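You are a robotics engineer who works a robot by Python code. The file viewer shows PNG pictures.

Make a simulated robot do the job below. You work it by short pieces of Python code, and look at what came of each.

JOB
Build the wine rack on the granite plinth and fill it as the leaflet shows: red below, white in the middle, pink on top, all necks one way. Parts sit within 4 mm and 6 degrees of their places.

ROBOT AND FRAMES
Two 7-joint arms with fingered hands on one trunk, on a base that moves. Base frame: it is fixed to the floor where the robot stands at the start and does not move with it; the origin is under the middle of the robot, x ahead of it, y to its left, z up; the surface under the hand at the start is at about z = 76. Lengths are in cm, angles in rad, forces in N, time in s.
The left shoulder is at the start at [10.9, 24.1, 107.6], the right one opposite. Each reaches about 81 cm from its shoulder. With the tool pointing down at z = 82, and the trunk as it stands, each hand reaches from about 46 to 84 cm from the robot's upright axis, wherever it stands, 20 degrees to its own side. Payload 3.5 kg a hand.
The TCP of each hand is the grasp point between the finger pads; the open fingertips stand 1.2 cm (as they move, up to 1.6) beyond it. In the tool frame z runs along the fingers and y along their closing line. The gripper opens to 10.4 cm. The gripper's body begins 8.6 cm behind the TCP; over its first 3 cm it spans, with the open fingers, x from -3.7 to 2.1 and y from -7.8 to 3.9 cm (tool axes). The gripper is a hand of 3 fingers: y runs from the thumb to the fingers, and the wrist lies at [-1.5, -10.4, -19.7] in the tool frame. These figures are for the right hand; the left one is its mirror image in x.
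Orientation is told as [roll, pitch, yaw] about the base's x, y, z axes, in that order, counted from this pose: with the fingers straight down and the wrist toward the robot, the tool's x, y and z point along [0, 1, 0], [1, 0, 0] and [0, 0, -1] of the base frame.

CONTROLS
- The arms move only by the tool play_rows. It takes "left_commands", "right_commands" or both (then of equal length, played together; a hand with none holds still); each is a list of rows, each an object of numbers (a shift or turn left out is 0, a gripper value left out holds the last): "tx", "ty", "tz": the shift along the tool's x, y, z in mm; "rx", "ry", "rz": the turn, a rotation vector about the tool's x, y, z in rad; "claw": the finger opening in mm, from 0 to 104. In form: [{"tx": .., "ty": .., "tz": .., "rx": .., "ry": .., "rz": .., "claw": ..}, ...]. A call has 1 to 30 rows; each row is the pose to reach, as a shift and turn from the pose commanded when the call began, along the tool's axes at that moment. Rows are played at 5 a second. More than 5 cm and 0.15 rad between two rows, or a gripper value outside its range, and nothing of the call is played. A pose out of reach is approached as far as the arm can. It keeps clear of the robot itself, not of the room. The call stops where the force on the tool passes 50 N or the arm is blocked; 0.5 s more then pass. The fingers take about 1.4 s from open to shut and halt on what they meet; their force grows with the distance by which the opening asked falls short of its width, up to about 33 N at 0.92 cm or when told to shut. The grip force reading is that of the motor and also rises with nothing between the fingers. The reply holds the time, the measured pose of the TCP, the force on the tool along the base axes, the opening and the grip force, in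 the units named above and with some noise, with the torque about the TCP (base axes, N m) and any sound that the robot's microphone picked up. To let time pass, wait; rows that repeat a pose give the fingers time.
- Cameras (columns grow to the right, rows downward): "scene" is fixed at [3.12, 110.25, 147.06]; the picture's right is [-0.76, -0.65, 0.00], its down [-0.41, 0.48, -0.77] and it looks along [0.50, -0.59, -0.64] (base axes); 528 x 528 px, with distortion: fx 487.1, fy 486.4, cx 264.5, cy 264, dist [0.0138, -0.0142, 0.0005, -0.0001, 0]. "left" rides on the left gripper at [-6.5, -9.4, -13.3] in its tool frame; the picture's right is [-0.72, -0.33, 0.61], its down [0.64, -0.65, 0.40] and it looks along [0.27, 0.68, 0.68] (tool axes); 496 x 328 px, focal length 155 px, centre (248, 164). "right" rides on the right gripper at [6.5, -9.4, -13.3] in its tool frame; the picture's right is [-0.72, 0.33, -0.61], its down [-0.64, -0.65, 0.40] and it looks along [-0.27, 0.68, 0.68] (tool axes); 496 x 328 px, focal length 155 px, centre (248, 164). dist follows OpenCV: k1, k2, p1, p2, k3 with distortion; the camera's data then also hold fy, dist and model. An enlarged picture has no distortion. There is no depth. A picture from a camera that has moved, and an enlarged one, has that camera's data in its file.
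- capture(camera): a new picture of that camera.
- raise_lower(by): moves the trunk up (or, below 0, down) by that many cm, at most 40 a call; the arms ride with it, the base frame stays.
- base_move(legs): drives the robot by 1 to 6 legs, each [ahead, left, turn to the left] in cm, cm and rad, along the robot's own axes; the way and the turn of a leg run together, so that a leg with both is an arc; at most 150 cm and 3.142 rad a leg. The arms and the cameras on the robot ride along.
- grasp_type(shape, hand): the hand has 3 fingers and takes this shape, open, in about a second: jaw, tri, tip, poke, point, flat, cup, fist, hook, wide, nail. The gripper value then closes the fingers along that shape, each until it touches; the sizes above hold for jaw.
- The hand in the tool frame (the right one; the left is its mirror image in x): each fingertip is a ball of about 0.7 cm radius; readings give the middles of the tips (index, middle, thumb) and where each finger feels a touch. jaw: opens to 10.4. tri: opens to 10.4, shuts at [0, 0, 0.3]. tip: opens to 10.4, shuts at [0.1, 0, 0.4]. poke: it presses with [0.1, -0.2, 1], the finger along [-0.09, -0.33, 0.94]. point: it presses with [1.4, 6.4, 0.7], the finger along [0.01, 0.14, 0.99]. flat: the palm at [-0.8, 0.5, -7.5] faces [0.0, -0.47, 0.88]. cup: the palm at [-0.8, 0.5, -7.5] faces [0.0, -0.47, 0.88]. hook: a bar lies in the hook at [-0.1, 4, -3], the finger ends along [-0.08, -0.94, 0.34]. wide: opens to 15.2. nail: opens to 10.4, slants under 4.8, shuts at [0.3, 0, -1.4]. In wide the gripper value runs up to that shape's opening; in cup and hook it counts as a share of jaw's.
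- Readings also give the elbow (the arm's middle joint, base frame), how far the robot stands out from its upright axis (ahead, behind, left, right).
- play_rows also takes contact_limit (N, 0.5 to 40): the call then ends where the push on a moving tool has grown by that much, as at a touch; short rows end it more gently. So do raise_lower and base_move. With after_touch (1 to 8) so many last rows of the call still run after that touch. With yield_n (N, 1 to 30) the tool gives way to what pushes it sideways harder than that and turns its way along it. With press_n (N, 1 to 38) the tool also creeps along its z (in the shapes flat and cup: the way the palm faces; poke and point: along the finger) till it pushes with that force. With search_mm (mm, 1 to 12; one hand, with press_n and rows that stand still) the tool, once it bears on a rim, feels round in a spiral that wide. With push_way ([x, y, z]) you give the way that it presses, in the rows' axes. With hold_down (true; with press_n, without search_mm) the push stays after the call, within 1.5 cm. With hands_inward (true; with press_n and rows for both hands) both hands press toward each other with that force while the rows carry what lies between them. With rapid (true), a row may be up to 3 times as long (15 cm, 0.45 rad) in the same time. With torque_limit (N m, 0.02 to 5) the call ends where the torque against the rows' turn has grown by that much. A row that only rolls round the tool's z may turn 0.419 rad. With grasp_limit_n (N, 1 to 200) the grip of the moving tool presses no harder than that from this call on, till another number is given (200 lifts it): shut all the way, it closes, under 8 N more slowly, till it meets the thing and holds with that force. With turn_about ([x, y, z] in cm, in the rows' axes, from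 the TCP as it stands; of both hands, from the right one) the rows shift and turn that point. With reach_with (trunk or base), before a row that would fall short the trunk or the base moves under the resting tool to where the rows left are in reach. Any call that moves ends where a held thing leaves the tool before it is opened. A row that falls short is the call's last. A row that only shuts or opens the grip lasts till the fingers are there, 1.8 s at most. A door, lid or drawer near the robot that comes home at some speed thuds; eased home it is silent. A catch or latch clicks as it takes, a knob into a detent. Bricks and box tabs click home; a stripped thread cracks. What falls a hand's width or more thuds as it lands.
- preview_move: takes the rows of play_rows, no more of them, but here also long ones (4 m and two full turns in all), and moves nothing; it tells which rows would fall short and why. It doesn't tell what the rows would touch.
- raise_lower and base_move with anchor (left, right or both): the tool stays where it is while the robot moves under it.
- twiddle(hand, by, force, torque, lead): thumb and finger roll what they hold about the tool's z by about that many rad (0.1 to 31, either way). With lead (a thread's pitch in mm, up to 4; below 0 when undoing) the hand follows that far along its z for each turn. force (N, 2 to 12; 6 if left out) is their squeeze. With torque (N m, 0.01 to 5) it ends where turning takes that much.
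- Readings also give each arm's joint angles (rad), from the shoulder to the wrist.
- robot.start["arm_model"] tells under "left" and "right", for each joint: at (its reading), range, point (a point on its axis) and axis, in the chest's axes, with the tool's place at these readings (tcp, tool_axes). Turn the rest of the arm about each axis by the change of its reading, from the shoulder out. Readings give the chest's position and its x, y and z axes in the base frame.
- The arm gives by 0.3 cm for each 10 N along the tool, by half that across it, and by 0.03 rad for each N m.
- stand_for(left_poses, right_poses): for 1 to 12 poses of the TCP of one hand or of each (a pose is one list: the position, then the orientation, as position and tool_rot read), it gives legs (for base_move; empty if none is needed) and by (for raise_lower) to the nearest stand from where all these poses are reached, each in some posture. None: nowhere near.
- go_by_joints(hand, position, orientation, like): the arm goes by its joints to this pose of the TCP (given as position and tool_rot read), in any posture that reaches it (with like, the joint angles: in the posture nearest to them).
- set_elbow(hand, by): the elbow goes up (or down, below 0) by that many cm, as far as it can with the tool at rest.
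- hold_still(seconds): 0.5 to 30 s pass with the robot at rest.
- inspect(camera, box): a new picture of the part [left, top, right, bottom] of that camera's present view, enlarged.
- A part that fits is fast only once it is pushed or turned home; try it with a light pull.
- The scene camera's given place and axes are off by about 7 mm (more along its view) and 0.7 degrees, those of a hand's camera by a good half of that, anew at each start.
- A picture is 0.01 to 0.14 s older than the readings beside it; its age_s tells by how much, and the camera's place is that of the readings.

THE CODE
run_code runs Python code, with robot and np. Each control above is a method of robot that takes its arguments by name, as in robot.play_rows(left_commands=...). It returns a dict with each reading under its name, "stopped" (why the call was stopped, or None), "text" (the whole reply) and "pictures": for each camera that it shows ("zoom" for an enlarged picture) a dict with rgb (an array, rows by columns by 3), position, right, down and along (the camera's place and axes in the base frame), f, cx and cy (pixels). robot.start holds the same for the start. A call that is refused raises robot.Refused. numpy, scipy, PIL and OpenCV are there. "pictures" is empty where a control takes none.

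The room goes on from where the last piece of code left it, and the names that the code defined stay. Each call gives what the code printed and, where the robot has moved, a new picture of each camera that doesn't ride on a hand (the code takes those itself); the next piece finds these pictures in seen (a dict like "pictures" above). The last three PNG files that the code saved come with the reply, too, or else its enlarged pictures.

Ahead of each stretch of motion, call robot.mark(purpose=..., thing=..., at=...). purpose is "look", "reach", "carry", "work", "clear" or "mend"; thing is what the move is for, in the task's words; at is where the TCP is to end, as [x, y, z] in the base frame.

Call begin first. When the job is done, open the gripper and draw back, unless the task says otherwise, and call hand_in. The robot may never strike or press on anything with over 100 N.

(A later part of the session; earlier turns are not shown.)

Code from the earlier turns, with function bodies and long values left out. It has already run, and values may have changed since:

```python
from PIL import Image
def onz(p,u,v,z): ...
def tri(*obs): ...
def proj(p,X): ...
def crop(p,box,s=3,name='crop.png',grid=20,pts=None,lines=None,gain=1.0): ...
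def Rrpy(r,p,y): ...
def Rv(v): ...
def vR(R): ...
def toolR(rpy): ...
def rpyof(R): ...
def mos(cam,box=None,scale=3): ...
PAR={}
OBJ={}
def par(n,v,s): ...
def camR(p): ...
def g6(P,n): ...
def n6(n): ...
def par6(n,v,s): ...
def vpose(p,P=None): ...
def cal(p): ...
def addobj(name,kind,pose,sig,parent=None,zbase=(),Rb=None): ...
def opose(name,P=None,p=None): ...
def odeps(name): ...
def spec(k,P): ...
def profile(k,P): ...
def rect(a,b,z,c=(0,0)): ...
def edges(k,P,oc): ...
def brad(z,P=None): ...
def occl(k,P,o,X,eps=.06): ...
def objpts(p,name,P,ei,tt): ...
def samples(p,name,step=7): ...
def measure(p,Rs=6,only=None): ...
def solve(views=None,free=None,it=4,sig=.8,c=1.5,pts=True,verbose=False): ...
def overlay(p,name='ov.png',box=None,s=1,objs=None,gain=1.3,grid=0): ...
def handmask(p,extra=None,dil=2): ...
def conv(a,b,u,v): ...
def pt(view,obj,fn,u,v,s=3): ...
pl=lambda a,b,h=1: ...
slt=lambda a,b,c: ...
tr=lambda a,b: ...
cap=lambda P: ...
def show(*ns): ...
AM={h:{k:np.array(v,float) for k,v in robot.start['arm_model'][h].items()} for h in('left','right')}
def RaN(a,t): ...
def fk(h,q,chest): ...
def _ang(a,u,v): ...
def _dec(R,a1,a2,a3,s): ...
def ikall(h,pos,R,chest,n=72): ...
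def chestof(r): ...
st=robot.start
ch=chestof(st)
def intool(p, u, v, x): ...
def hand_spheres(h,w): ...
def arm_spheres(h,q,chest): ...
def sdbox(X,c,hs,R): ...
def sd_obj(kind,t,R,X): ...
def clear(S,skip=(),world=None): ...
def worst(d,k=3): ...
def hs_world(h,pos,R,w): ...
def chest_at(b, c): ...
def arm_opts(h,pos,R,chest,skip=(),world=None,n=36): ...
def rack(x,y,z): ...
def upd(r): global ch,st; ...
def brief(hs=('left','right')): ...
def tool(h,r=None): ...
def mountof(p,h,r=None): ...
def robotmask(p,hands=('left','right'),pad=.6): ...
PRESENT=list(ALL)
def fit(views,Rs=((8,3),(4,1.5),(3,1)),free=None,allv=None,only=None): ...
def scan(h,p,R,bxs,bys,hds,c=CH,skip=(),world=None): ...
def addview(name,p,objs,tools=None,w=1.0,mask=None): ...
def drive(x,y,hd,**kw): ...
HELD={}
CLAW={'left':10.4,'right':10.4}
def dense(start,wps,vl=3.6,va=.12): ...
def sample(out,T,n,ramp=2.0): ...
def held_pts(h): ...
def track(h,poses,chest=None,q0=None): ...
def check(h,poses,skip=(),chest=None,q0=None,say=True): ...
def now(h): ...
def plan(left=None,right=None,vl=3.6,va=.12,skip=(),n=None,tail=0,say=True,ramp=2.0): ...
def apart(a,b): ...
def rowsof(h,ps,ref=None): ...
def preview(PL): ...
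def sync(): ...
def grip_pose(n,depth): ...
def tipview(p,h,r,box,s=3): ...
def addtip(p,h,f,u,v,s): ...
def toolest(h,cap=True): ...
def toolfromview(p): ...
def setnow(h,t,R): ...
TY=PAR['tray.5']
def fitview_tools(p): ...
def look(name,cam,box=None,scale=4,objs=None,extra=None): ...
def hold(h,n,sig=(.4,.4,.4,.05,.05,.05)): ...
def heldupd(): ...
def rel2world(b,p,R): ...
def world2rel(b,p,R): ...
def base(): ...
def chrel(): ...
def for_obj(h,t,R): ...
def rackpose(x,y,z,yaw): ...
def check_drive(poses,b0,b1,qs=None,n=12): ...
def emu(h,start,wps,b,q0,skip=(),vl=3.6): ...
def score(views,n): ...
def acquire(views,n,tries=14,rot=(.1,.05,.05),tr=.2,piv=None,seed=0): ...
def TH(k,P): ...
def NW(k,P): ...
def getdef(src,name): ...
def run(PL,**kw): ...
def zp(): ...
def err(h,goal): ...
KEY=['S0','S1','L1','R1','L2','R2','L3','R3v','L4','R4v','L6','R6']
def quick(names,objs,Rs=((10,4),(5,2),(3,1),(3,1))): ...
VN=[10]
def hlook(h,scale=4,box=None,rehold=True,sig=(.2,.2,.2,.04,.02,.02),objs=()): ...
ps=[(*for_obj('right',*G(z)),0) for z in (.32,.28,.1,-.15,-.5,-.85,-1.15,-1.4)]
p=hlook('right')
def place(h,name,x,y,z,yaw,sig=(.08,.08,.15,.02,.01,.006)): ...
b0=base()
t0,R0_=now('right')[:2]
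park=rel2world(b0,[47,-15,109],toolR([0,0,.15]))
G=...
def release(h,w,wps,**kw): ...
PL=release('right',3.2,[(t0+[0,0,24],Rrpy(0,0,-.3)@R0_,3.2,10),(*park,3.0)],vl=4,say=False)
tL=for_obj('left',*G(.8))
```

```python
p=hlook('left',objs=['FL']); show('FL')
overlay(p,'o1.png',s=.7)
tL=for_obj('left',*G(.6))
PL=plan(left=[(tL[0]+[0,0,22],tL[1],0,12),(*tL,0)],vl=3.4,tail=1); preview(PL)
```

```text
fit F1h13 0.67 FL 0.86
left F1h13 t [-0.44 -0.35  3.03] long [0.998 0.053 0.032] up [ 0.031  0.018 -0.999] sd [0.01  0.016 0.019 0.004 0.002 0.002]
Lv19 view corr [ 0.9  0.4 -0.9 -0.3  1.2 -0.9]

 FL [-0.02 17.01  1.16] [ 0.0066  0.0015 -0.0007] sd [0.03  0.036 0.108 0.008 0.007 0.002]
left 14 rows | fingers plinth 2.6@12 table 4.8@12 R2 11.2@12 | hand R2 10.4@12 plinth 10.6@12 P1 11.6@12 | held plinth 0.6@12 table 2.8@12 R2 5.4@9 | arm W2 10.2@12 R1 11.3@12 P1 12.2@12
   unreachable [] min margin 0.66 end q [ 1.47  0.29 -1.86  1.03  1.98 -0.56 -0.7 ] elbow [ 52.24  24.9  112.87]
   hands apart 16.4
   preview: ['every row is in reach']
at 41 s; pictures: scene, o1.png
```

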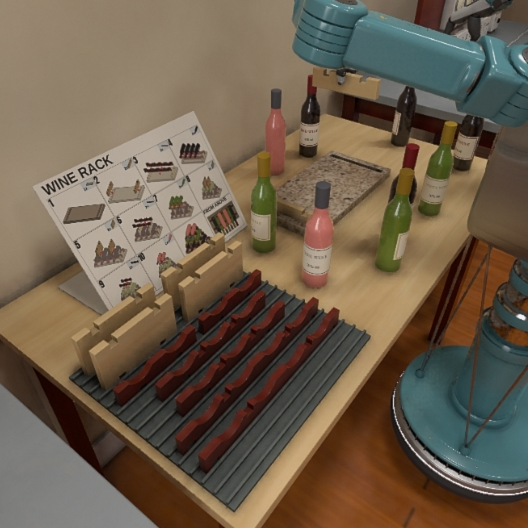

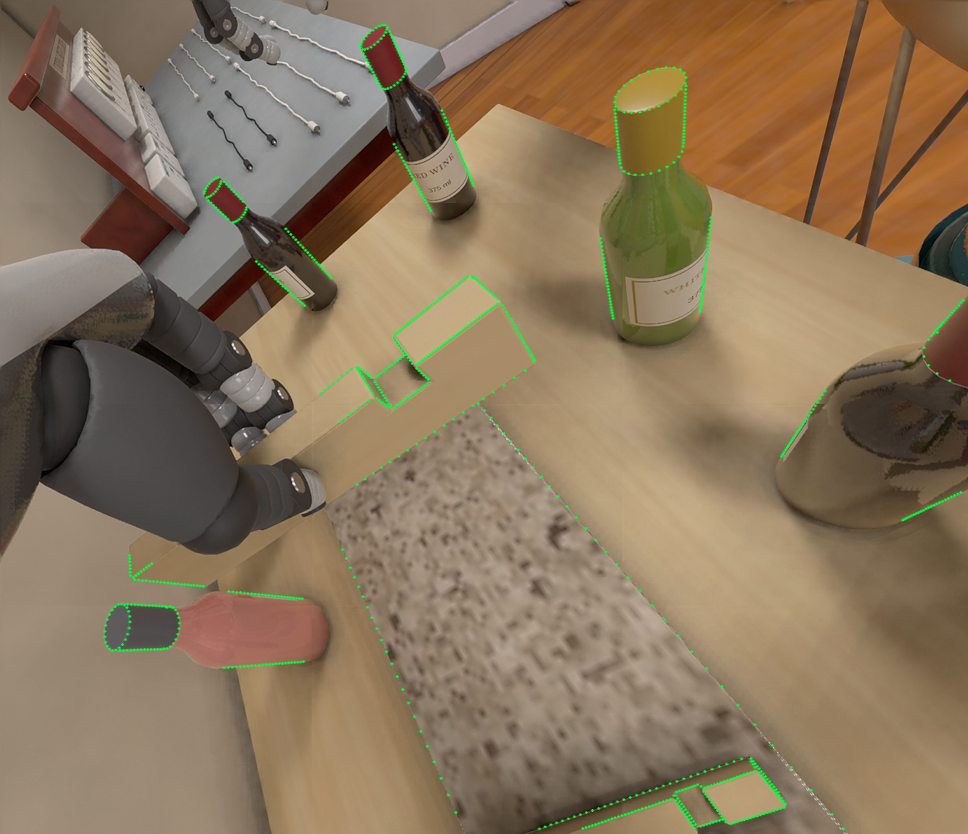

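```python
run(PL); brief(['left'])
p=hlook('left'); err('left',G(0)); overlay(p,'o1.png',box=(120,330,840,950),s=1.2);
```

```text
t 44.4 stopped None base [9.97, 5.84, -0.273] chest [14.43, 4.76, 120.55] pitch 0.129
left [67.75, -6.56, 81.89] [0.034, -0.02, -1.451] F [0.3, 0.2, -1.0] M [0.02, 0.0, 0.01] w 0.37 32.9 q [ 1.5   0.28 -1.91  1.02  2.04 -0.54 -0.72] elb [52.35, 24.79, 113.13]
fit F1h14 0.87
left F1h14 t [-0.44 -0.39  2.99] long [0.998 0.051 0.037] up [ 0.036  0.018 -0.999] sd [0.008 0.014 0.018 0.003 0.002 0.001]
Lv20 view corr [ 1.   0.  -0.9 -1.1  2.1 -1.3]
  off mm [ 0.81 -0.36  4.59] mrad [2.  1.6 3.5]
at 44 s; pictures: scene, o1.png
```

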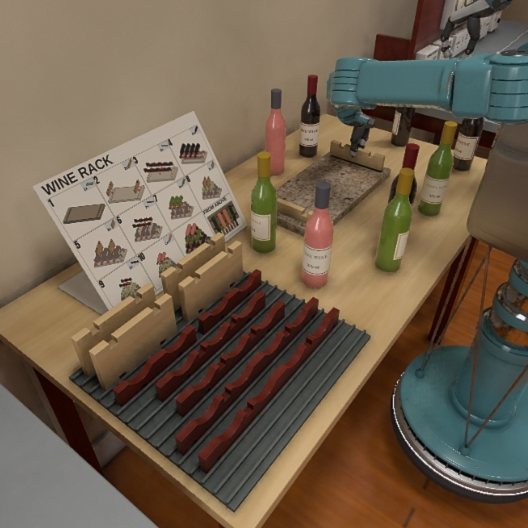

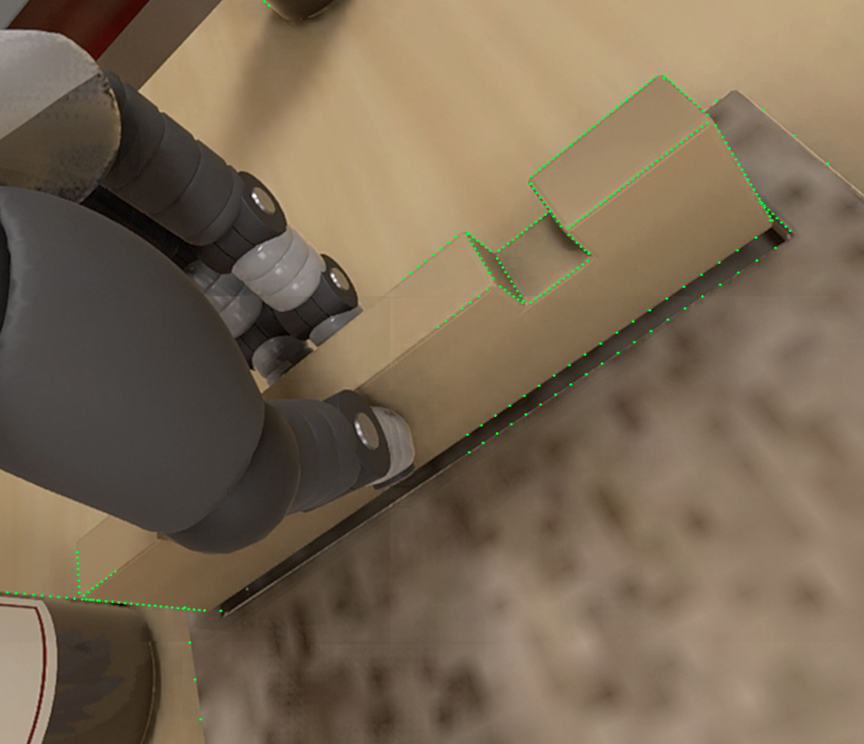

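```python
robot.mark(purpose='carry',thing='foot into the right slot',at=for_obj('left',*G(-1.2))[0].tolist())
ps=[(*for_obj('left',*G(z)),0) for z in (.35,.15,-.1,-.5,-.85,-1.15,-1.4)]
r=run({'left':ps},contact_limit=4); brief(['left'])
p=hlook('left'); err('left',G(0)); overlay(p,'o1.png',box=(120,330,840,950),s=1.0);
```

```text
stopped in row 6 (left hand) : the force on the tool changed by as much as was asked; the commanded pose now lies on the row's line, as far along as the tool got
STOPPED stopped in row 6 (left hand): the force on the tool changed by as much as was asked; the commanded pose now lies on the row's line, as far along as the tool got
t 46.1 stopped stopped in row 6 (left hand): the force on the tool changed by as much as was asked; the commanded pose now lies on the row's line, as far along as the tool got base [9.97, 5.84, -0.273] chest [14.44, 4.74, 120.55] pitch 0.129
left [67.65, -6.55, 81.3] [0.037, -0.022, -1.453] F [-0.1, -2.2, -1.2] M [-0.04, 0.05, -0.02] w 0.37 33.1 q [ 1.48  0.28 -1.9   1.02  2.02 -0.53 -0.72] elb [52.15, 24.66, 112.5]
fit F1h15 0.86
left F1h15 t [-0.45 -0.36  2.99] long [0.998 0.056 0.042] up [ 0.041  0.011 -0.999] sd [0.007 0.021 0.016 0.005 0.002 0.001]
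Lv21 view corr [ 1.5  0.5  0.5 -0.4  2.9 -1.2]
  off mm [-0.3   0.36 -2.18] mrad [-10.1   7.8  -1.7]
at 46 s; pictures: scene, o1.png
```

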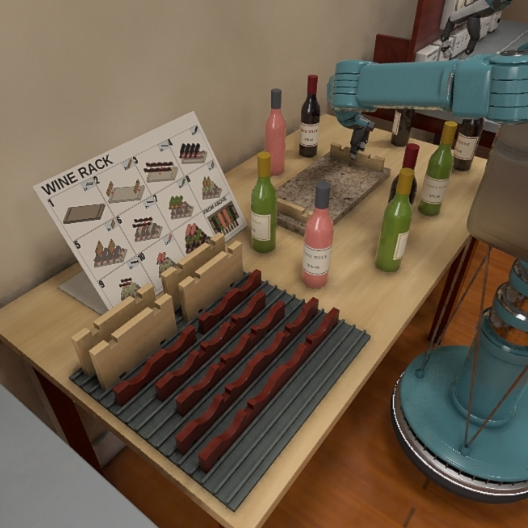

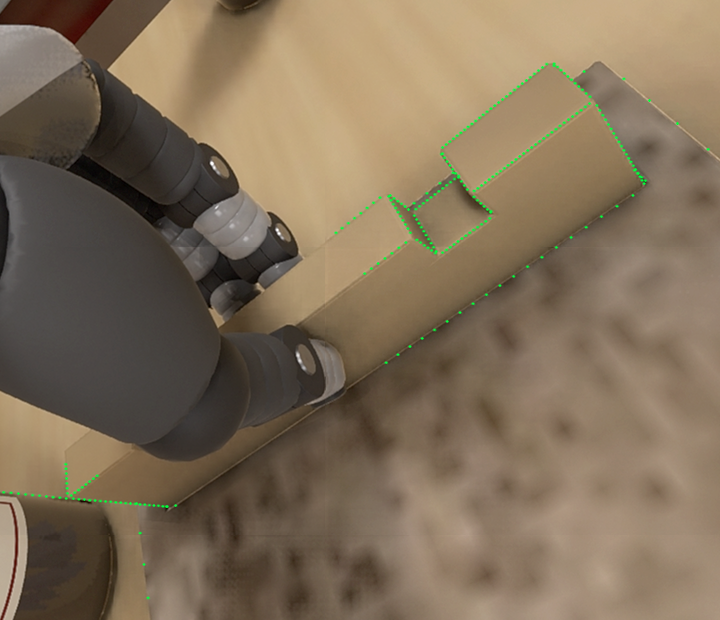

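```python
def shift(g,dx=0,dy=0): return g[0]+opose('plinth')[1]@[dx,dy,0],g[1]
ps=[(*for_obj('left',*shift(G(z),0,-.02)),0) for z in (-.35,-.65,-.95,-1.2,-1.4)]
r=run({'left':ps},contact_limit=7); brief(['left'])
p=hlook('left'); err('left',G(0)); overlay(p,'o1.png',box=(120,330,840,950),s=.8);
```

```text
t 47.5 stopped None base [9.97, 5.84, -0.273] chest [14.4, 4.77, 120.56] pitch 0.128
left [67.82, -6.63, 80.33] [0.044, -0.018, -1.453] F [-0.7, 0.3, 3.4] M [0.05, -0.01, -0.02] w 0.37 33.1 q [ 1.45  0.26 -1.89  0.98  2.02 -0.53 -0.74] elb [51.97, 24.24, 112.01]
fit F1h16 0.84
left F1h16 t [-0.46 -0.41  2.97] long [0.997 0.055 0.047] up [ 0.046  0.019 -0.999] sd [0.008 0.025 0.017 0.006 0.002 0.001]
Lv22 view corr [ 0.7 -0.5 -0.1  1.   1.3 -1.1]
  off mm [  0.77   0.06 -11.48] mrad [-0.9  2.9 -0.4]
at 48 s; pictures: scene, o1.png
```

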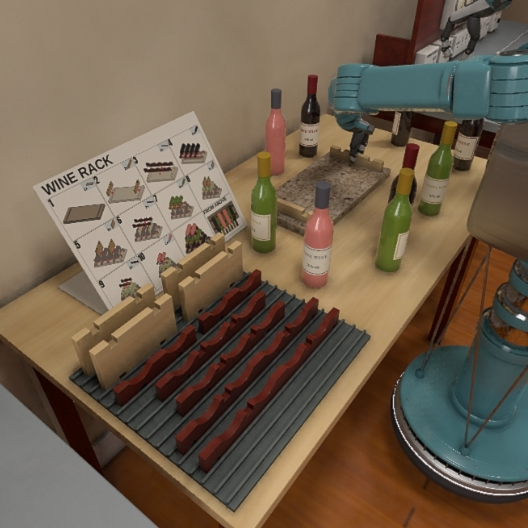

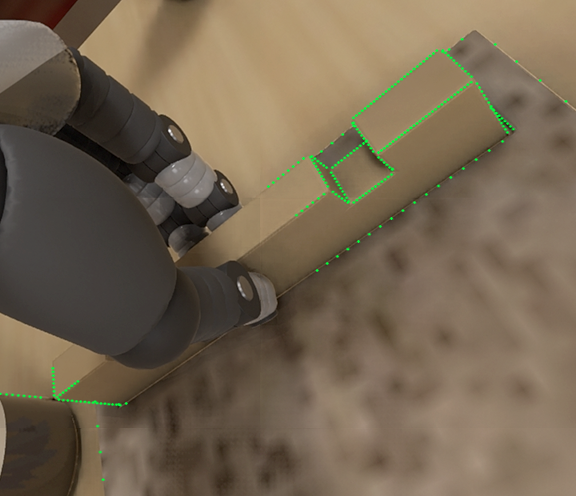

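```python
place('left','FR',.04,-2*PAR['P'],zp()-1.16,0)
b0=base(); t0,R0_=now('left')[:2]
park=rel2world(b0,[46,22,108],toolR([0,0,0]))
PL=release('left',3.0,[(t0+[0,0,24],Rrpy(0,0,.3)@R0_,3.0,12),(*park,2.7)],vl=4); preview(PL)
T1=(-7,63,0)
check_drive({'left':PL['left'][-1],'right':(*tool('right'),3)},b0,T1,{'left':track('left',PL['left'])[-1][0]})
```

```text
left 14 rows | fingers FR 0.5@0 plinth 2.3@0 table 4.6@0 | hand FR 7.4@0 plinth 10.4@0 R2 10.4@0 | arm W2 10.6@0 R1 11.8@0 P1 12.5@0
   unreachable [] min margin 0.25 end q [ 2.5   0.94 -2.21  2.27  1.29 -1.12  1.36] elbow [ 43.54  45.44 133.16]
   hands apart 16.3
   preview: ['every row is in reach']
  drive left P2:7.1 W1:9.2 R1:15.2 ends at [ 39.  85. 108.]
  drive right R1:7.4 P2:7.7 W2:7.9 ends at [ 39.81  48.11 108.71]
at 48 s; pictures: scene
```

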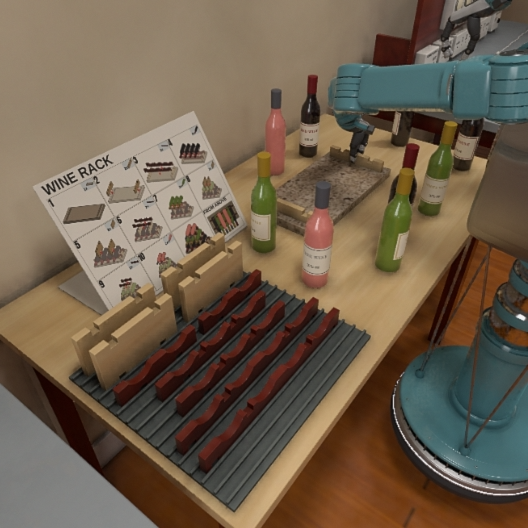

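```python
park=rel2world(b0,[46,26,108],toolR([0,0,0]))
PL=release('left',3.0,[(t0+[0,0,24],Rrpy(0,0,.3)@R0_,3.0,12),(*park,2.7)],vl=4,say=False)
robot.mark(purpose='clear',thing='right foot of the rack',at=park[0].tolist())
run(PL); brief(['left'])
def slook(box=(235,90,420,260),scale=6):
    VN[0]+=1; return look('Sv%d'%VN[0],'scene',box,scale)
pa=hlook('left'); pb=hlook('right'); ps_=slook()
names=[pa['name'],pb['name'],ps_['name']]
KEY+=names; fit(names,Rs=((5,2),(3,1)),allv=KEY); show('FL','FR','plinth','zt','hp','camleft','camright')
overlay(ps_,'o1.png',s=.9);
```

```text
t 52.3 stopped None base [9.97, 5.84, -0.273] chest [14.41, 4.75, 120.59] pitch 0.128
left [61.24, 18.34, 108.31] [0.006, 0.003, -0.279] F [0.2, 0.2, -0.1] M [-0.01, 0.01, 0.0] w 2.84 0.0 q [ 2.47  1.1  -2.16  2.26  1.3  -1.18  1.19] elb [42.04, 48.52, 129.92]
fit 
Lv23 view corr [-0.6  0.4 -0.6 -0.3  0.8 -1.1]
fit 
Rv24 view corr [ 0.3  0.3 -0.   2.4  0.2  1.5]
S0 4092 med 0.24; S1 1534 med 0.53; L1 1495 med 0.24; R1 1006 med 0.28; L2 952 med 0.34; R2 704 med 0.26; L3 2108 med 0.23; R3v 2203 med 0.23; L4 1714 med 0.35; R4v 1730 med 0.31; L6 1867 med 0.32; R6 1395 med 0.32; Lv23 873 med 0.44; Rv24 531 med 0.29; Sv25 1177 med 0.48; 

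 FL [-0.05 16.98  1.18] [ 0.0022 -0.0002  0.0005] sd [0.016 0.036 0.021 0.009 0.003 0.002]
 FR [  0.05 -16.96   1.2 ] [-0.0063  0.0006  0.001 ] sd [0.013 0.027 0.019 0.006 0.001 0.001]
 plinth [66.25 10.59  0.  ] [0.     0.     0.0646] sd [0.039 0.029 0.    0.    0.    0.001]zt 76.105±0.062; hp 2.317±0.014; 
 camleft [-0.04  0.21  0.79] [-0.0056  0.0006 -0.0047] sd [0.032 0.03  0.056 0.001 0.001 0.001]
 camright [ 0.21 -0.1   1.1 ] [ 0.0014  0.0047 -0.0028] sd [0.032 0.028 0.053 0.001 0.001 0.001]
at 52 s; pictures: scene, o1.png
```

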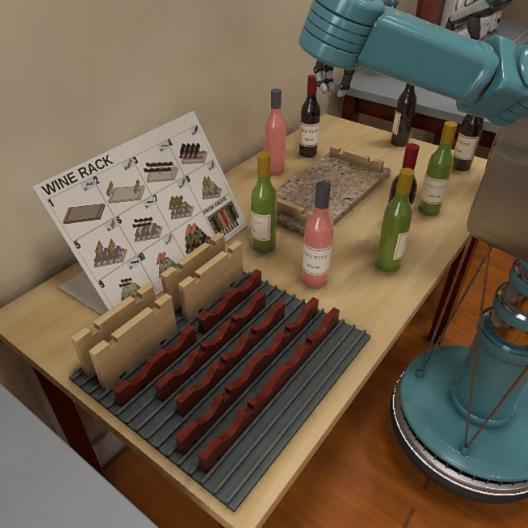

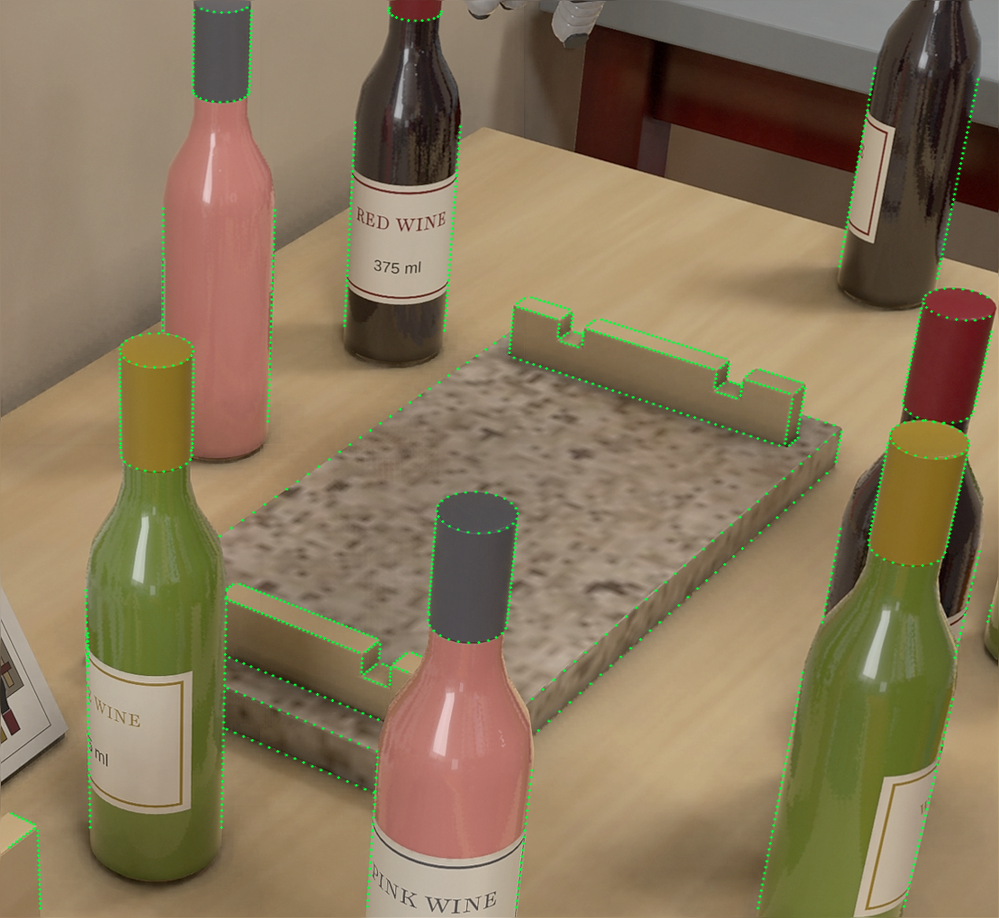

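```python
sync(); gr,Rg=grip_pose('L1',1.2)
robot.mark(purpose='reach',thing='the two long rails',at=gr.tolist())
drive(*T1); brief()
pa=hlook('left'); pb=hlook('right')
gr,Rg=grip_pose('L1',1.2)
PL=plan(right=[(gr+[0,0,14],Rg,2.7,10),(gr+[0,0,3.5],Rg,2.7)],left=[(np.array([39,95,100]),toolR([0,0,TY]),2.7)],vl=4); preview(PL)
```

```text
t 55.9 stopped None base [-6.32, 62.57, -0.014] chest [-1.69, 62.53, 120.44] pitch 0.128
left [40.07, 87.81, 108.15] [0.008, 0.003, -0.014] F [0.4, -0.7, 0.7] M [-0.01, -0.02, 0.02] w 2.84 0.0 q [ 2.47  1.1  -2.16  2.26  1.3  -1.18  1.18] elb [13.32, 112.14, 130.35]
right [40.5, 47.1, 108.73] [-0.004, 0.002, 0.143] F [0.1, -0.1, -0.7] M [-0.01, -0.04, 0.02] w 2.98 0.1 q [ 2.47  0.72 -2.15  2.18  1.37 -1.02  1.35] elb [18.31, 20.0, 136.07]
fit 
Lv26 view corr [-0.4  0.2 -1.4 -1.8  1.1 -1.2]
fit 
Rv27 view corr [0.7 0.9 0.8 0.3 0.3 0.5]
left 11 rows | fingers L2 19.1@10 L1 19.4@10 U1 20.1@10 | hand U1 26.1@10 L2 26.9@10 L1 27.6@10 | arm L1 35.0@10 L2 35.7@10 tray 38.0@10
   unreachable [] min margin 0.22 end q [ 1.49  1.41 -1.36  2.29  1.   -1.24  1.05] elbow [  8.79 115.72 119.13]
right 11 rows | fingers L1 1.6@10 L2 2.0@10 tray 4.7@10 | hand L1 9.2@10 L2 9.5@10 M1 11.3@10 | arm L1 19.3@10 P2 20.1@10 tray 21.0@10
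   unreachable [] min margin 0.20 end q [ 1.81 -0.2  -2.26  1.78  0.86 -1.17  2.25] elbow [ 29.19  46.17 121.52]
   hands apart 12.7
   preview: ['every row is in reach']
at 56 s; pictures: scene, 614_zoom.png, 615_zoom.png, 616_zoom.png
```

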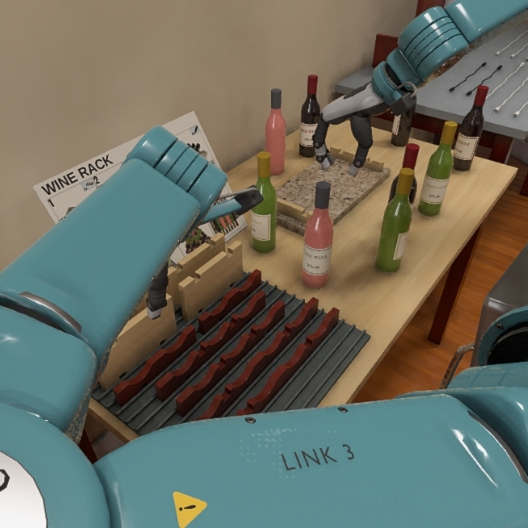

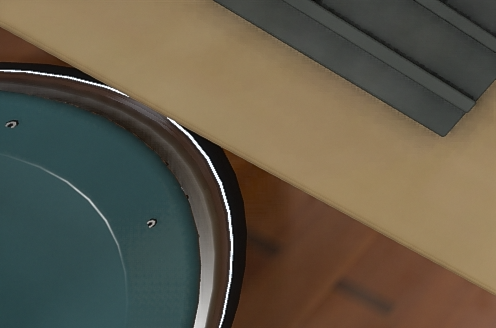

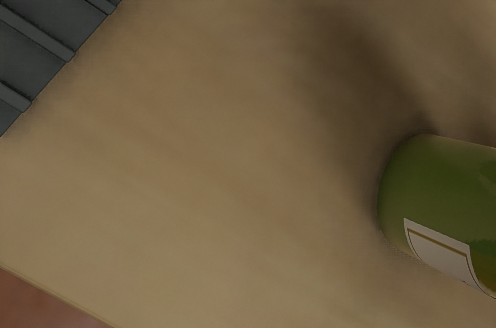

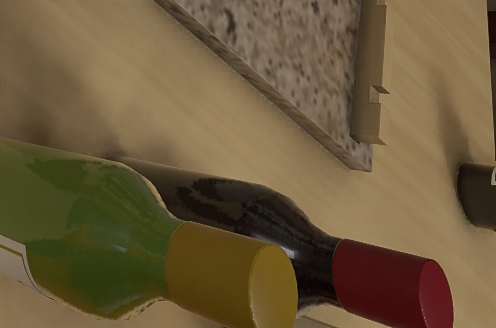

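```python
def noimg(): Image.fromarray(np.zeros((8,8,3),np.uint8)).save('none.png')
def slowend(PL,h,k=2):
    """split the last approach into shorter rows"""
    return PL
PL=plan(right=[(gr+[0,0,16],Rg,2.8,10),(gr,Rg,2.8)],vl=3.8,ramp=3); print([round(p[0][2]-gr[2],1) for p in PL['right']],[round(np.linalg.norm((p[0]-gr)[:2]),1) for p in PL['right']])
PL['right']+=[PL['right'][-1],(gr,Rg,0.)]
robot.mark(purpose='reach',thing='first long rail',at=gr.tolist())
run(PL); brief(['right']); print(st['right_fingertips'],st.get('right_touch'))
setnow('right',*toolest('right')); hold('right','L1'); heldupd(); noimg()
b0=base(); gl,_=grip_pose('L2',1.2); t0,R0_=now('right')[:2]
cr=rel2world(b0,[47,-26,108.5],toolR([0,0,.06]))
PL=plan(right=[(t0+[0,0,27],R0_,0,12),(*cr,0)],vl=3.8,skip=['tray']); preview(PL)
```

```text
right 13 rows | fingers L2 0.4@12 L1 0.7@11 tray 1.2@12 | hand L1 5.7@12 L2 6.1@12 M1 8.5@12 | arm L1 16.1@12 P2 17.1@12 tray 17.5@12
   unreachable [] min margin 0.20 end q [ 1.66 -0.18 -2.27  1.7   0.75 -1.2   2.21] elbow [ 29.23  45.58 117.33]
   hands apart 11.7
[np.float64(28.5), np.float64(27.3), np.float64(25.5), np.float64(23.6), np.float64(21.7), np.float64(19.6), np.float64(16.9), np.float64(13.7), np.float64(10.0), np.float64(6.2), np.float64(2.8), np.float64(0.8), np.float64(0.0)] [np.float64(21.6), np.float64(19.6), np.float64(16.5), np.float64(13.2), np.float64(9.8), np.float64(6.5), np.float64(3.7), np.float64(1.6), np.float64(0.4), np.float64(0.0), np.float64(0.0), np.float64(0.0), np.float64(0.0)]
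t 60.2 stopped None base [-6.33, 62.6, -0.014] chest [-1.69, 62.54, 120.49] pitch 0.128
right [34.68, 69.1, 79.75] [-0.003, 0.0, 0.067] F [1.7, 0.4, 0.5] M [-0.01, -0.03, 0.02] w 0.86 13.9 q [ 1.38 -0.01 -1.98  1.69  0.54 -1.41  1.92] elb [27.97, 40.94, 109.54]
[[0.64, 0.87, 0.44], [-1.15, 0.96, 0.32], [-0.04, -1.58, 0.23]] [[0.64, 0.52, 0.53], [-1.13, 0.46, 0.41], [-0.03, -0.88, 0.21]]
right L1h17 t [-0.22  0.01  2.89] long [ 1.     0.003 -0.002] up [-0.002  0.    -1.   ] sd [0 0 0 0 0 0]
right 17 rows | fingers L2 1.6@0 table 3.9@0 M1 5.6@0 | hand L2 7.5@0 M1 9.6@0 tray 10.7@0 | held table 2.2@0 L2 3.3@0 W2 4.9@12 | arm P2 12.5@0 W2 13.6@0 tray 18.9@0
   unreachable [] min margin 0.25 end q [ 1.63  1.14 -1.19  2.2   1.2  -1.48  0.97] elbow [ 14.59  11.95 120.25]
   hands apart 5.2
   preview: ['every row is in reach']
at 60 s; pictures: scene, none.png
```

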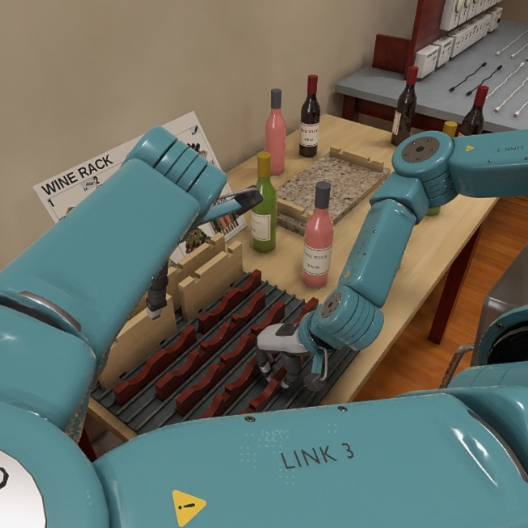

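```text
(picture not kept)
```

```python
def merge(PA,PB,delay):
    (ha,a),(hb,b)=list(PA.items())[0],list(PB.items())[0]
    b=[(*now(hb)[:2],CLAW[hb])]*delay+b; n=max(len(a),len(b)); a=a+[a[-1]]*(n-len(a)); b=b+[b[-1]]*(n-len(b)); PL={ha:a,hb:b}
    d=[apart(x,y) for x,y in zip(PL['left'],PL['right'])]; print('   merged',n,'rows; apart %.1f@%d'%(min(d),np.argmin(d))); return PL
setnow('left',*toolfromview(pa))
cr=rel2world(b0,[47,-27,109],toolR([0,0,.06]))
PA=plan(right=[(t0+[0,0,25],R0_,0,12),(*cr,0)],vl=3.8,skip=['tray'],say=False)
PB=plan(left=[(gl+[0,0,16],Rg,2.8,10),(gl,Rg,2.8)],vl=3.8,ramp=3)
PL=merge(PA,PB,10)
for h in PL: PL[h]+=[PL[h][-1],(*PL[h][-1][:2],0.)]
check('right',PA['right'],['tray']); preview(PL)
assert min(apart(x,y) for x,y in zip(PL['left'],PL['right']))>4
robot.mark(purpose='reach',thing='second long rail',at=gl.tolist())
run(PL); brief(); print(st['left_fingertips'],st.get('left_touch'))
setnow('left',*toolest('left')); hold('left','L2'); heldupd(); noimg()
```

```text
left 13 rows | fingers M1 0.4@12 L2 0.7@11 tray 1.2@12 | hand L2 5.7@12 M1 6.1@12 M2 8.5@12 | arm L2 16.1@12 tray 17.3@12 table 18.6@12
   unreachable [] min margin 0.22 end q [ 1.62  0.29 -2.22  1.89  0.57 -1.23  2.13] elbow [ 30.09  92.49 116.1 ]
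   hands apart -5.4
   merged 23 rows; apart 6.2@6
right 17 rows | fingers L2 1.6@0 table 3.9@0 M1 5.6@0 | hand L2 7.4@0 M1 9.6@0 tray 10.6@0 | held table 2.1@0 L2 3.3@0 W2 4.5@12 | arm P2 12.5@0 W2 13.6@0 tray 18.9@0
   unreachable [] min margin 0.24 end q [ 1.77  1.18 -1.34  2.19  1.24 -1.42  0.95] elbow [ 13.42  11.39 121.95]
   preview: ['every row is in reach']
t 66.5 stopped None base [-6.33, 62.6, -0.014] chest [-1.68, 62.57, 120.62] pitch 0.128
left [39.33, 69.23, 79.99] [0.002, -0.001, 0.064] F [0.2, 1.1, 0.2] M [-0.03, -0.01, 0.03] w 0.87 33.2 q [ 1.61  0.29 -2.22  1.89  0.57 -1.23  2.12] elb [30.0, 92.75, 116.15]
right [40.18, 34.68, 108.97] [0.003, 0.002, 0.045] F [-0.6, -0.2, -0.8] M [0.0, -0.01, -0.04] w 0.78 13.9 q [ 1.8   1.19 -1.38  2.2   1.25 -1.4   0.96] elb [12.88, 11.32, 122.51]
[[-0.62, 0.95, 0.4], [1.11, 1.1, 0.36], [0.01, -1.41, 0.32]] [[-0.59, 0.48, 0.38], [1.07, 0.52, 0.42], [-0.05, -0.91, 0.3]]
right L1h17 t [-0.22  0.01  2.89] long [ 1.     0.003 -0.002] up [-0.002  0.    -1.   ] sd [0 0 0 0 0 0]
left L2h18 t [-0.08 -0.02  3.06] long [ 1.    -0.003  0.002] up [ 0.002  0.001 -1.   ] sd [0 0 0 0 0 0]
at 66 s; pictures: scene, none.png
```

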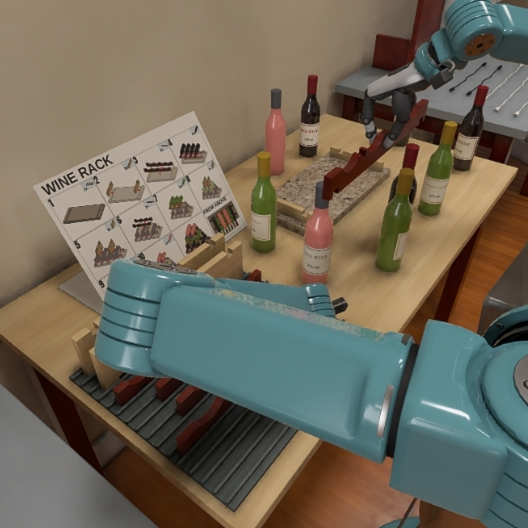

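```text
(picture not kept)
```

```python
pb=hlook('right',box=(0,0,420,328),scale=3); acquire([pb['name']],HELD['right'][0],tries=10,rot=(.05,.05,.04)); heldupd()
overlay(pb,'o1.png',s=.8)
zL=zp()-1.16+4.2-2.4
CH=chrel(); print(CH,zL)
def scan2(h,p,R,stands,skip=()):
    for b in stands:
        Q,E,mg,cl=arm_opts(h,p,R,chest_at(b,chrel()),skip,n=36); ok=mg>.1
        if ok.any(): o=np.argsort(E[ok,2]); print('  ',b,' '.join('%.0f:%.0f(%.1f)'%(z,c,m) for z,c,m in list(zip(E[ok,2][o],cl[ok][o],mg[ok][o]))[::2]))
        else: print('  ',b,'-')
print('rear/left'); scan2('left',rack(4.8,0,zL+3),toolR([0,0,TY]),[(11,0,0),(11,6,0),(11,12,0),(11,18,0),(14,12,0)])
print('front/right'); scan2('right',rack(-4.8,0,zL+3),toolR([0,0,TY]),[(11,0,0),(11,6,0),(11,12,0),(11,18,0),(14,12,0),(11,30,0)])
```

```text
fit L1h19 0.17
right L1h19 t [-0.19  0.02  2.82] long [ 1.    -0.001  0.007] up [ 0.007  0.049 -0.999] sd [0.009 0.025 0.008 0.008 0.001 0.001]
left L2h18 t [-0.08 -0.02  3.06] long [ 1.    -0.003  0.002] up [ 0.002  0.001 -1.   ] sd [0 0 0 0 0 0]
Rv28 view corr [-0.2  0.9 -0.3  0.6  0.8  0.4]
acquired L1h19 score 0.79 tries 10
right L1h19 t [-0.14 -0.18  2.82] long [ 0.999 -0.031  0.009] up [ 0.008 -0.021 -1.   ] sd [0.007 0.015 0.01  0.005 0.001 0.001]
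left L2h18 t [-0.08 -0.02  3.06] long [ 1.    -0.003  0.002] up [ 0.002  0.001 -1.   ] sd [0 0 0 0 0 0]
(np.float64(4.649964293723187), np.float64(120.62), 0.12794882059141327) 79.06192509330258
rear/left
   (11, 0, 0) 96:-4(0.3) 96:-3(0.4) 98:-6(0.6) 101:-2(0.7) 106:3(0.8) 111:7(0.8) 116:9(0.5) 120:10(0.2)
   (11, 6, 0) 97:-3(0.2) 97:-7(0.3) 100:-2(0.5) 103:2(0.6) 108:4(0.6) 112:8(0.6) 117:9(0.4) 121:10(0.1)
   (11, 12, 0) 99:-6(0.2) 101:-2(0.3) 103:2(0.4) 107:3(0.4) 111:7(0.4) 115:9(0.4) 118:9(0.2)
   (11, 18, 0) 104:1(0.1) 106:4(0.2) 109:6(0.2) 112:7(0.2) 114:8(0.1)
   (14, 12, 0) 97:-6(0.2) 98:-1(0.3) 101:1(0.4) 105:1(0.5) 110:5(0.5) 115:10(0.4) 119:10(0.3)
front/right
   (11, 0, 0) 97:-3(0.1) 99:-2(0.2) 103:0(0.3) 107:2(0.3) 112:3(0.3) 117:4(0.2)
   (11, 6, 0) 94:-4(0.1) 95:-4(0.3) 98:-2(0.4) 102:0(0.5) 108:2(0.5) 113:4(0.5) 118:5(0.3) 123:5(0.1)
   (11, 12, 0) 93:-4(0.2) 93:-5(0.4) 95:-3(0.5) 99:-1(0.6) 105:1(0.6) 111:3(0.7) 117:5(0.4) 122:5(0.2)
   (11, 18, 0) 92:-3(0.3) 92:-4(0.5) 95:-4(0.6) 99:-2(0.6) 105:0(0.7) 111:3(0.7) 118:4(0.4) 123:6(0.1)
   (14, 12, 0) 92:-5(0.3) 92:-4(0.4) 95:-2(0.5) 99:-0(0.5) 105:2(0.6) 112:4(0.7) 118:5(0.4) 123:6(0.1)
   (11, 30, 0) 91:1(0.3) 92:-1(0.2) 93:-3(0.6) 97:-5(0.6) 102:-3(0.6) 109:-0(0.6) 115:3(0.6) 121:5(0.2)
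at 66 s; pictures: o1.png
```

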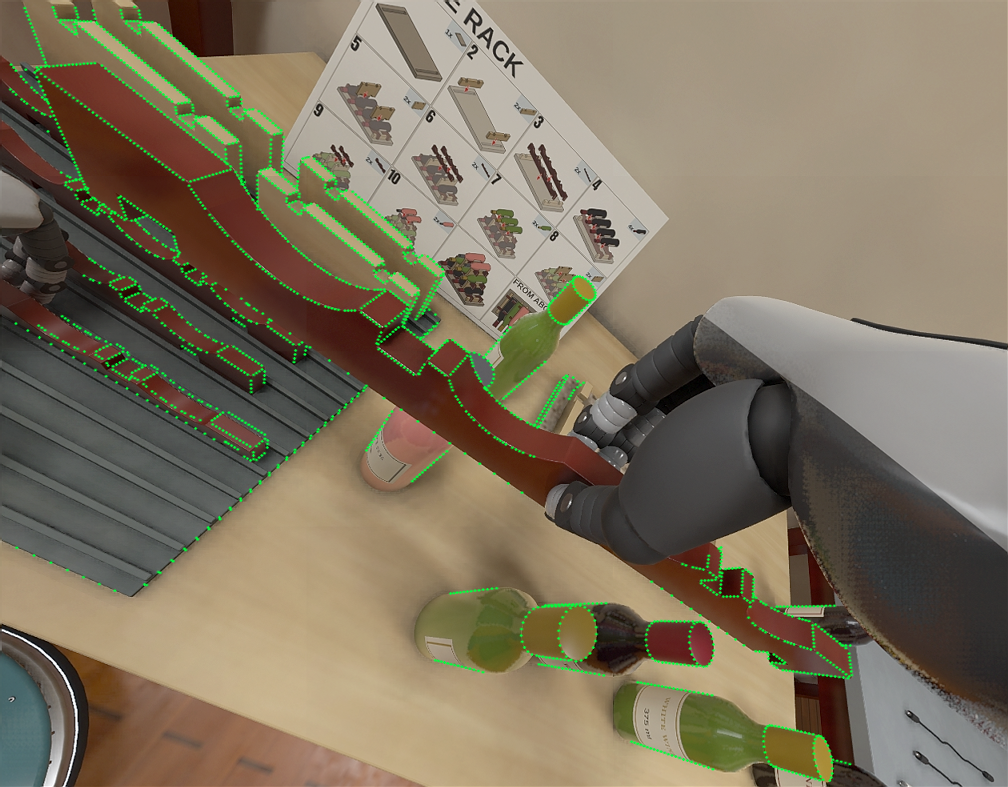

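```python
def track(h,poses,chest=None,q0=None):
    q=np.array(st[h+'_joint angles']) if q0 is None else q0; qs=[]; rg=AM[h]['range']
    for p,R,_ in poses:
        Q,E,mg=ikall(h,p,R,chest or ch,360)
        if not len(Q): qs.append(None); continue
        M=np.minimum(Q-rg[:,0],rg[:,1]-Q)[:,[0,1,2,4,5,6]]
        i=np.argmin(((Q-q)**2).sum(1)+1.5*(np.maximum(0,.38-M)**2).sum(1)); q=Q[i]; qs.append((q,E[i],mg[i]))
    return qs
b0=base(); t0,R0_=now('left')[:2]; P1_=(12,6,0)
cl=rel2world(b0,[56,7,109],toolR([0,0,.06]))
PL=plan(left=[(t0+[0,0,18],R0_,0,10),(*cl,0)],vl=3.8,skip=['tray']); preview(PL)
ql=track('left',PL['left'])[-1][0]
check_drive({'left':PL['left'][-1],'right':(*tool('right'),1.4)},b0,P1_,{'left':ql})
tL=for_obj('left',*rackpose(4.8,0,zL+3,np.pi/2)); s=(*rel2world(P1_,*world2rel(b0,*cl)),0)
emu('left',s,[(tL[0]+[0,0,18],tL[1],0,10),(*tL,0)],P1_,ql)
tR=for_obj('right',*rackpose(-4.8,0,zL,np.pi/2)); s=(*rel2world(P1_,*world2rel(b0,*tool('right'))),0)
emu('right',s,[(tR[0]+[0,0,26],tR[1],0,8),(*tR,0)],P1_,np.array(st['right_joint angles'])); noimg()
```

```text
left 11 rows | fingers M1 1.6@0 table 4.0@0 M2 5.7@0 | hand M1 7.5@0 M2 9.6@0 tray 10.7@0 | held table 2.1@0 M1 3.3@0 P2 7.3@7 | arm tray 18.8@0 M1 19.9@0 table 20.0@0
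   unreachable [] min margin 0.37 end q [ 2.11  0.39 -1.82  1.69  1.29 -1.3   1.41] elbow [ 27.65  95.2  131.15]
   hands apart 6.2
   preview: ['every row is in reach']
  drive left W1:5.7 P2:7.6 R2:14.2 ends at [ 68.  13. 109.]
  drive right R1:6.0 W2:6.2 P2:6.8 ends at [ 58.9  -21.27 108.97]
left 9 rows | fingers plinth 5.6@8 P1 6.5@7 table 7.8@8 | hand P1 7.8@8 R1 12.8@8 plinth 13.6@8 | held FR 0.7@8 FL 0.8@8 plinth 3.6@8 | arm R1 12.1@8 P2 12.6@8 W2 13.3@8
   unreachable [] min margin 0.54 end q [ 1.64  0.21 -2.02  1.39  0.86 -1.01  1.62] elbow [ 48.54  33.83 117.28]
right 17 rows | fingers plinth 2.3@16 table 4.5@16 R3 12.3@0 | hand R1 5.5@16 W3 7.4@16 plinth 10.3@16 | held FL -0.1@16 FR -0.1@16 plinth 0.6@16 | arm W3 5.3@16 R1 6.1@16 R4 8.8@16
   unreachable [] min margin 0.31 end q [ 1.4   0.08 -1.83  1.51  0.62 -1.27  1.68] elbow [ 47.34 -17.77 110.69]
at 66 s; pictures: scene, none.png
```

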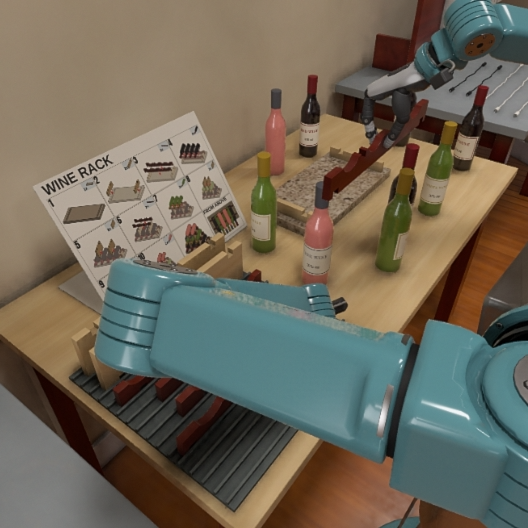

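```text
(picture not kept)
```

```python
robot.mark(purpose='carry',thing='the two long rails',at=tL[0].tolist())
run(PL); brief(['left'])
assert not st['stopped'] and st['left_position'][2]>107
drive(*P1_); brief()
def hl(h,objs=(),tries=8,**kw):
    p=hlook(h,box=((60,0,496,328) if h=='left' else (0,0,436,328)),objs=objs,**kw)
    if h in HELD and score([p['name']],HELD[h][0])<.7:
        acquire([p['name']],HELD[h][0],tries=tries,rot=(.05,.04,.04),tr=.15); quick([p['name']],[HELD[h][0]]+list(objs),Rs=((4,1.5),(3,1),(3,1))); setnow(h,*toolfromview(p)); heldupd()
    return p
p=hl('left'); overlay(p,'o1.png',s=.6);
```

```text
t 69.1 stopped None base [-6.33, 62.6, -0.014] chest [-1.57, 62.6, 120.35] pitch 0.131
left [49.69, 68.86, 108.93] [-0.006, 0.003, 0.052] F [-0.5, 0.0, -1.2] M [0.01, -0.05, 0.01] w 0.56 32.7 q [ 2.15  0.39 -1.86  1.69  1.33 -1.27  1.43] elb [27.3, 95.2, 131.62]
t 72.6 stopped None base [11.4, 4.83, -0.003] chest [16.14, 4.95, 120.17] pitch 0.130
left [67.46, 11.4, 108.87] [-0.006, -0.001, 0.059] F [0.6, -0.1, -0.9] M [-0.03, -0.01, 0.0] w 0.54 32.4 q [ 2.15  0.39 -1.86  1.7   1.32 -1.27  1.43] elb [44.8, 37.44, 131.91]
right [58.04, -22.71, 109.06] [0.002, 0.001, 0.053] F [-0.4, -0.6, -0.9] M [-0.02, -0.04, -0.02] w 0.82 13.9 q [ 1.81  1.19 -1.37  2.2   1.26 -1.41  0.96] elb [31.29, -46.61, 122.0]
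fit L2h20 0.18
right L1h19 t [-0.14 -0.18  2.82] long [ 0.999 -0.031  0.009] up [ 0.008 -0.021 -1.   ] sd [0.007 0.015 0.01  0.005 0.001 0.001]
left L2h20 t [-0.02  0.03  3.02] long [1.    0.012 0.006] up [ 0.006 -0.    -1.   ] sd [0.005 0.012 0.005 0.004 0.    0.   ]
Lv29 view corr [-0.2  1.  -0.5 -2.  -0.4  0.5]
acquired L2h20 score 0.77 tries 8
fit L2h20 0.77
right L1h19 t [-0.14 -0.18  2.82] long [ 0.999 -0.031  0.009] up [ 0.008 -0.021 -1.   ] sd [0.007 0.015 0.01  0.005 0.001 0.001]
left L2h20 t [-0.02 -0.27  3.02] long [1.    0.028 0.007] up [ 0.006  0.031 -1.   ] sd [0.004 0.005 0.004 0.002 0.    0.   ]
at 73 s; pictures: scene, o1.png
```

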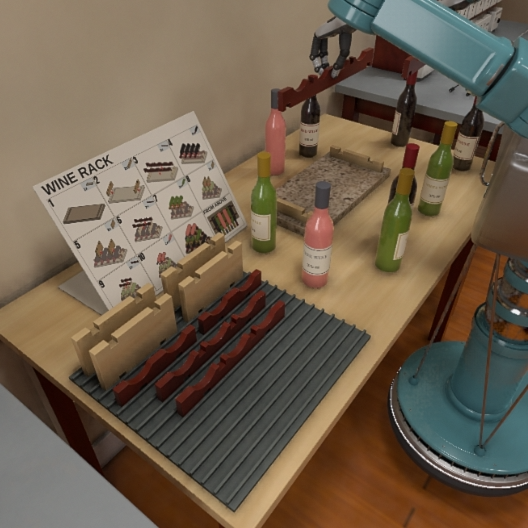

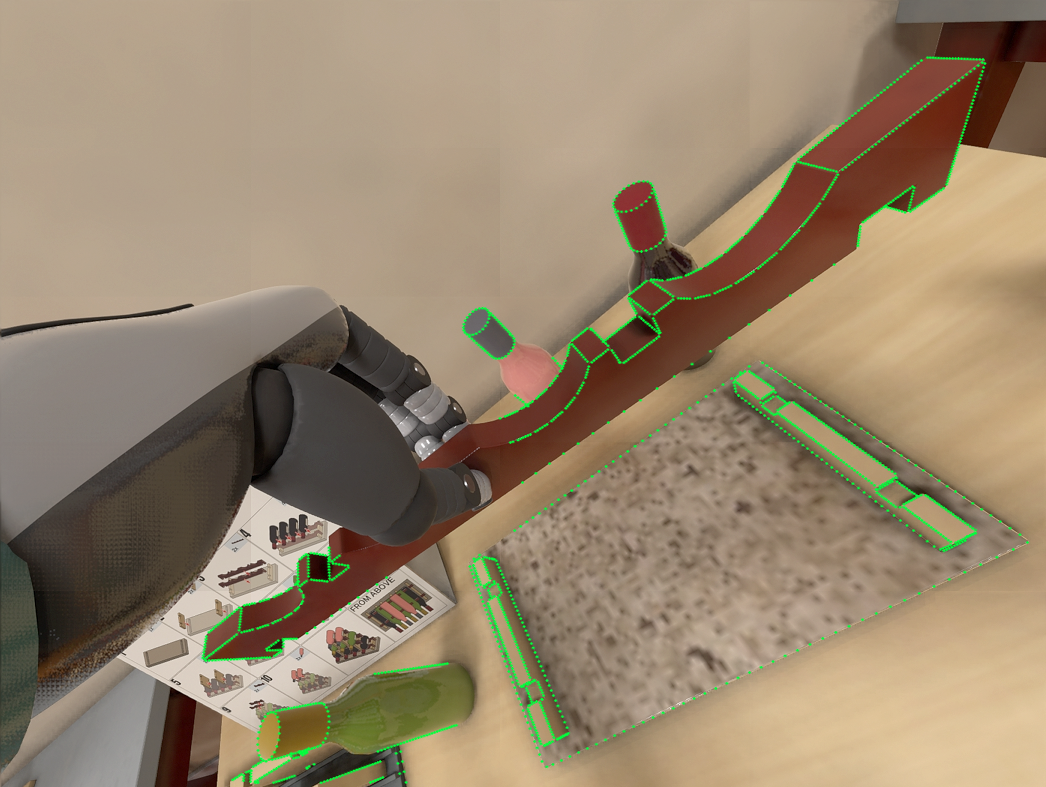

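```python
def seat(h,sups,xy):
    """goal pose (as a function of the height over its seat) of the held part on two supports"""
    nom=rack(*xy,0); N=[]
    for s in sups:
        t,R=opose(s); L,hh,tn,_,_=spec(OBJ[s]['kind'],PAR); c=[t+R@[u,0,hh-PAR['nd']] for u in tn]
        N.append(min(c,key=lambda q:np.linalg.norm((q-nom)[:2])))
    mid=(N[0]+N[1])/2; d=N[1]-N[0]; cur=(now(h)[1]@HELD[h][3])[:,0]
    a=np.arctan2(d[1],d[0]); 
    if np.cos(a-np.arctan2(cur[1],cur[0]))<0: a+=np.pi
    print('  seat',opose('plinth')[1].T@(mid-opose('plinth')[0]),'span %.2f'%np.linalg.norm(d),'dz %.2f'%d[2],'yaw-rack %.4f'%((a-PAR['plinth.5']+np.pi/4)%(np.pi/2)-np.pi/4))
    return lambda dz:(mid+[0,0,dz-PAR['nd']],Rrpy(0,0,a))
quick([p['name']],['FL','FR',HELD['left'][0]],Rs=((3,1),)) if False else None
G=seat('left',['FL','FR'],(4.8,0))
tL=for_obj('left',*G(3.0))
PL=plan(left=[(tL[0]+[0,0,18],tL[1],0,10),(*tL,0)],vl=3.4,ramp=2.5,tail=1)
robot.mark(purpose='carry',thing='rear long rail',at=for_obj('left',*G(0))[0].tolist())
run(PL); brief(['left'])
p=hl('left'); err('left',G(0)); overlay(p,'o1.png',s=.6);
```

```text
seat [4.8  0.02 4.13] span 33.91 dz 0.02 yaw-rack 0.0030
left 11 rows | fingers plinth 5.5@9 P1 6.4@8 table 7.8@9 | hand P1 7.9@9 R1 12.4@9 plinth 13.6@9 | held FR 0.7@9 FL 0.7@9 plinth 3.6@9 | arm R1 11.7@9 W2 13.4@9 P2 13.8@9
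   unreachable [] min margin 0.47 end q [ 1.69  0.21 -2.1   1.41  0.86 -1.    1.71] elbow [ 48.33  32.68 118.11]
   hands apart 6.9
t 75.1 stopped None base [11.41, 4.79, -0.003] chest [16.24, 4.77, 120.4] pitch 0.130
left [71.13, 10.69, 85.06] [0.006, -0.033, 0.094] F [-0.8, -0.2, -2.2] M [0.02, 0.0, -0.02] w 0.51 32.7 q [ 1.67  0.22 -2.07  1.42  0.83 -1.02  1.7 ] elb [48.49, 32.49, 117.67]
fit L2h21 0.16
right L1h19 t [-0.14 -0.18  2.82] long [ 0.999 -0.031  0.009] up [ 0.008 -0.021 -1.   ] sd [0.007 0.015 0.01  0.005 0.001 0.001]
left L2h21 t [ 0.03 -0.33  2.92] long [1.    0.019 0.003] up [ 0.002  0.056 -0.998] sd [0.005 0.011 0.01  0.004 0.001 0.001]
Lv30 view corr [-1.5  0.3  0.3  0.7 -0.  -1.6]
acquired L2h21 score 0.77 tries 8
fit L2h21 0.77
right L1h19 t [-0.14 -0.18  2.82] long [ 0.999 -0.031  0.009] up [ 0.008 -0.021 -1.   ] sd [0.007 0.015 0.01  0.005 0.001 0.001]
left L2h21 t [ 0.03 -0.28  3.02] long [ 1.    -0.009 -0.008] up [-0.007  0.027 -1.   ] sd [0.004 0.006 0.004 0.002 0.    0.   ]
  off mm [-0.73 -1.64 30.02] mrad [13.  -7.2 36.8]
at 75 s; pictures: scene, o1.png
```

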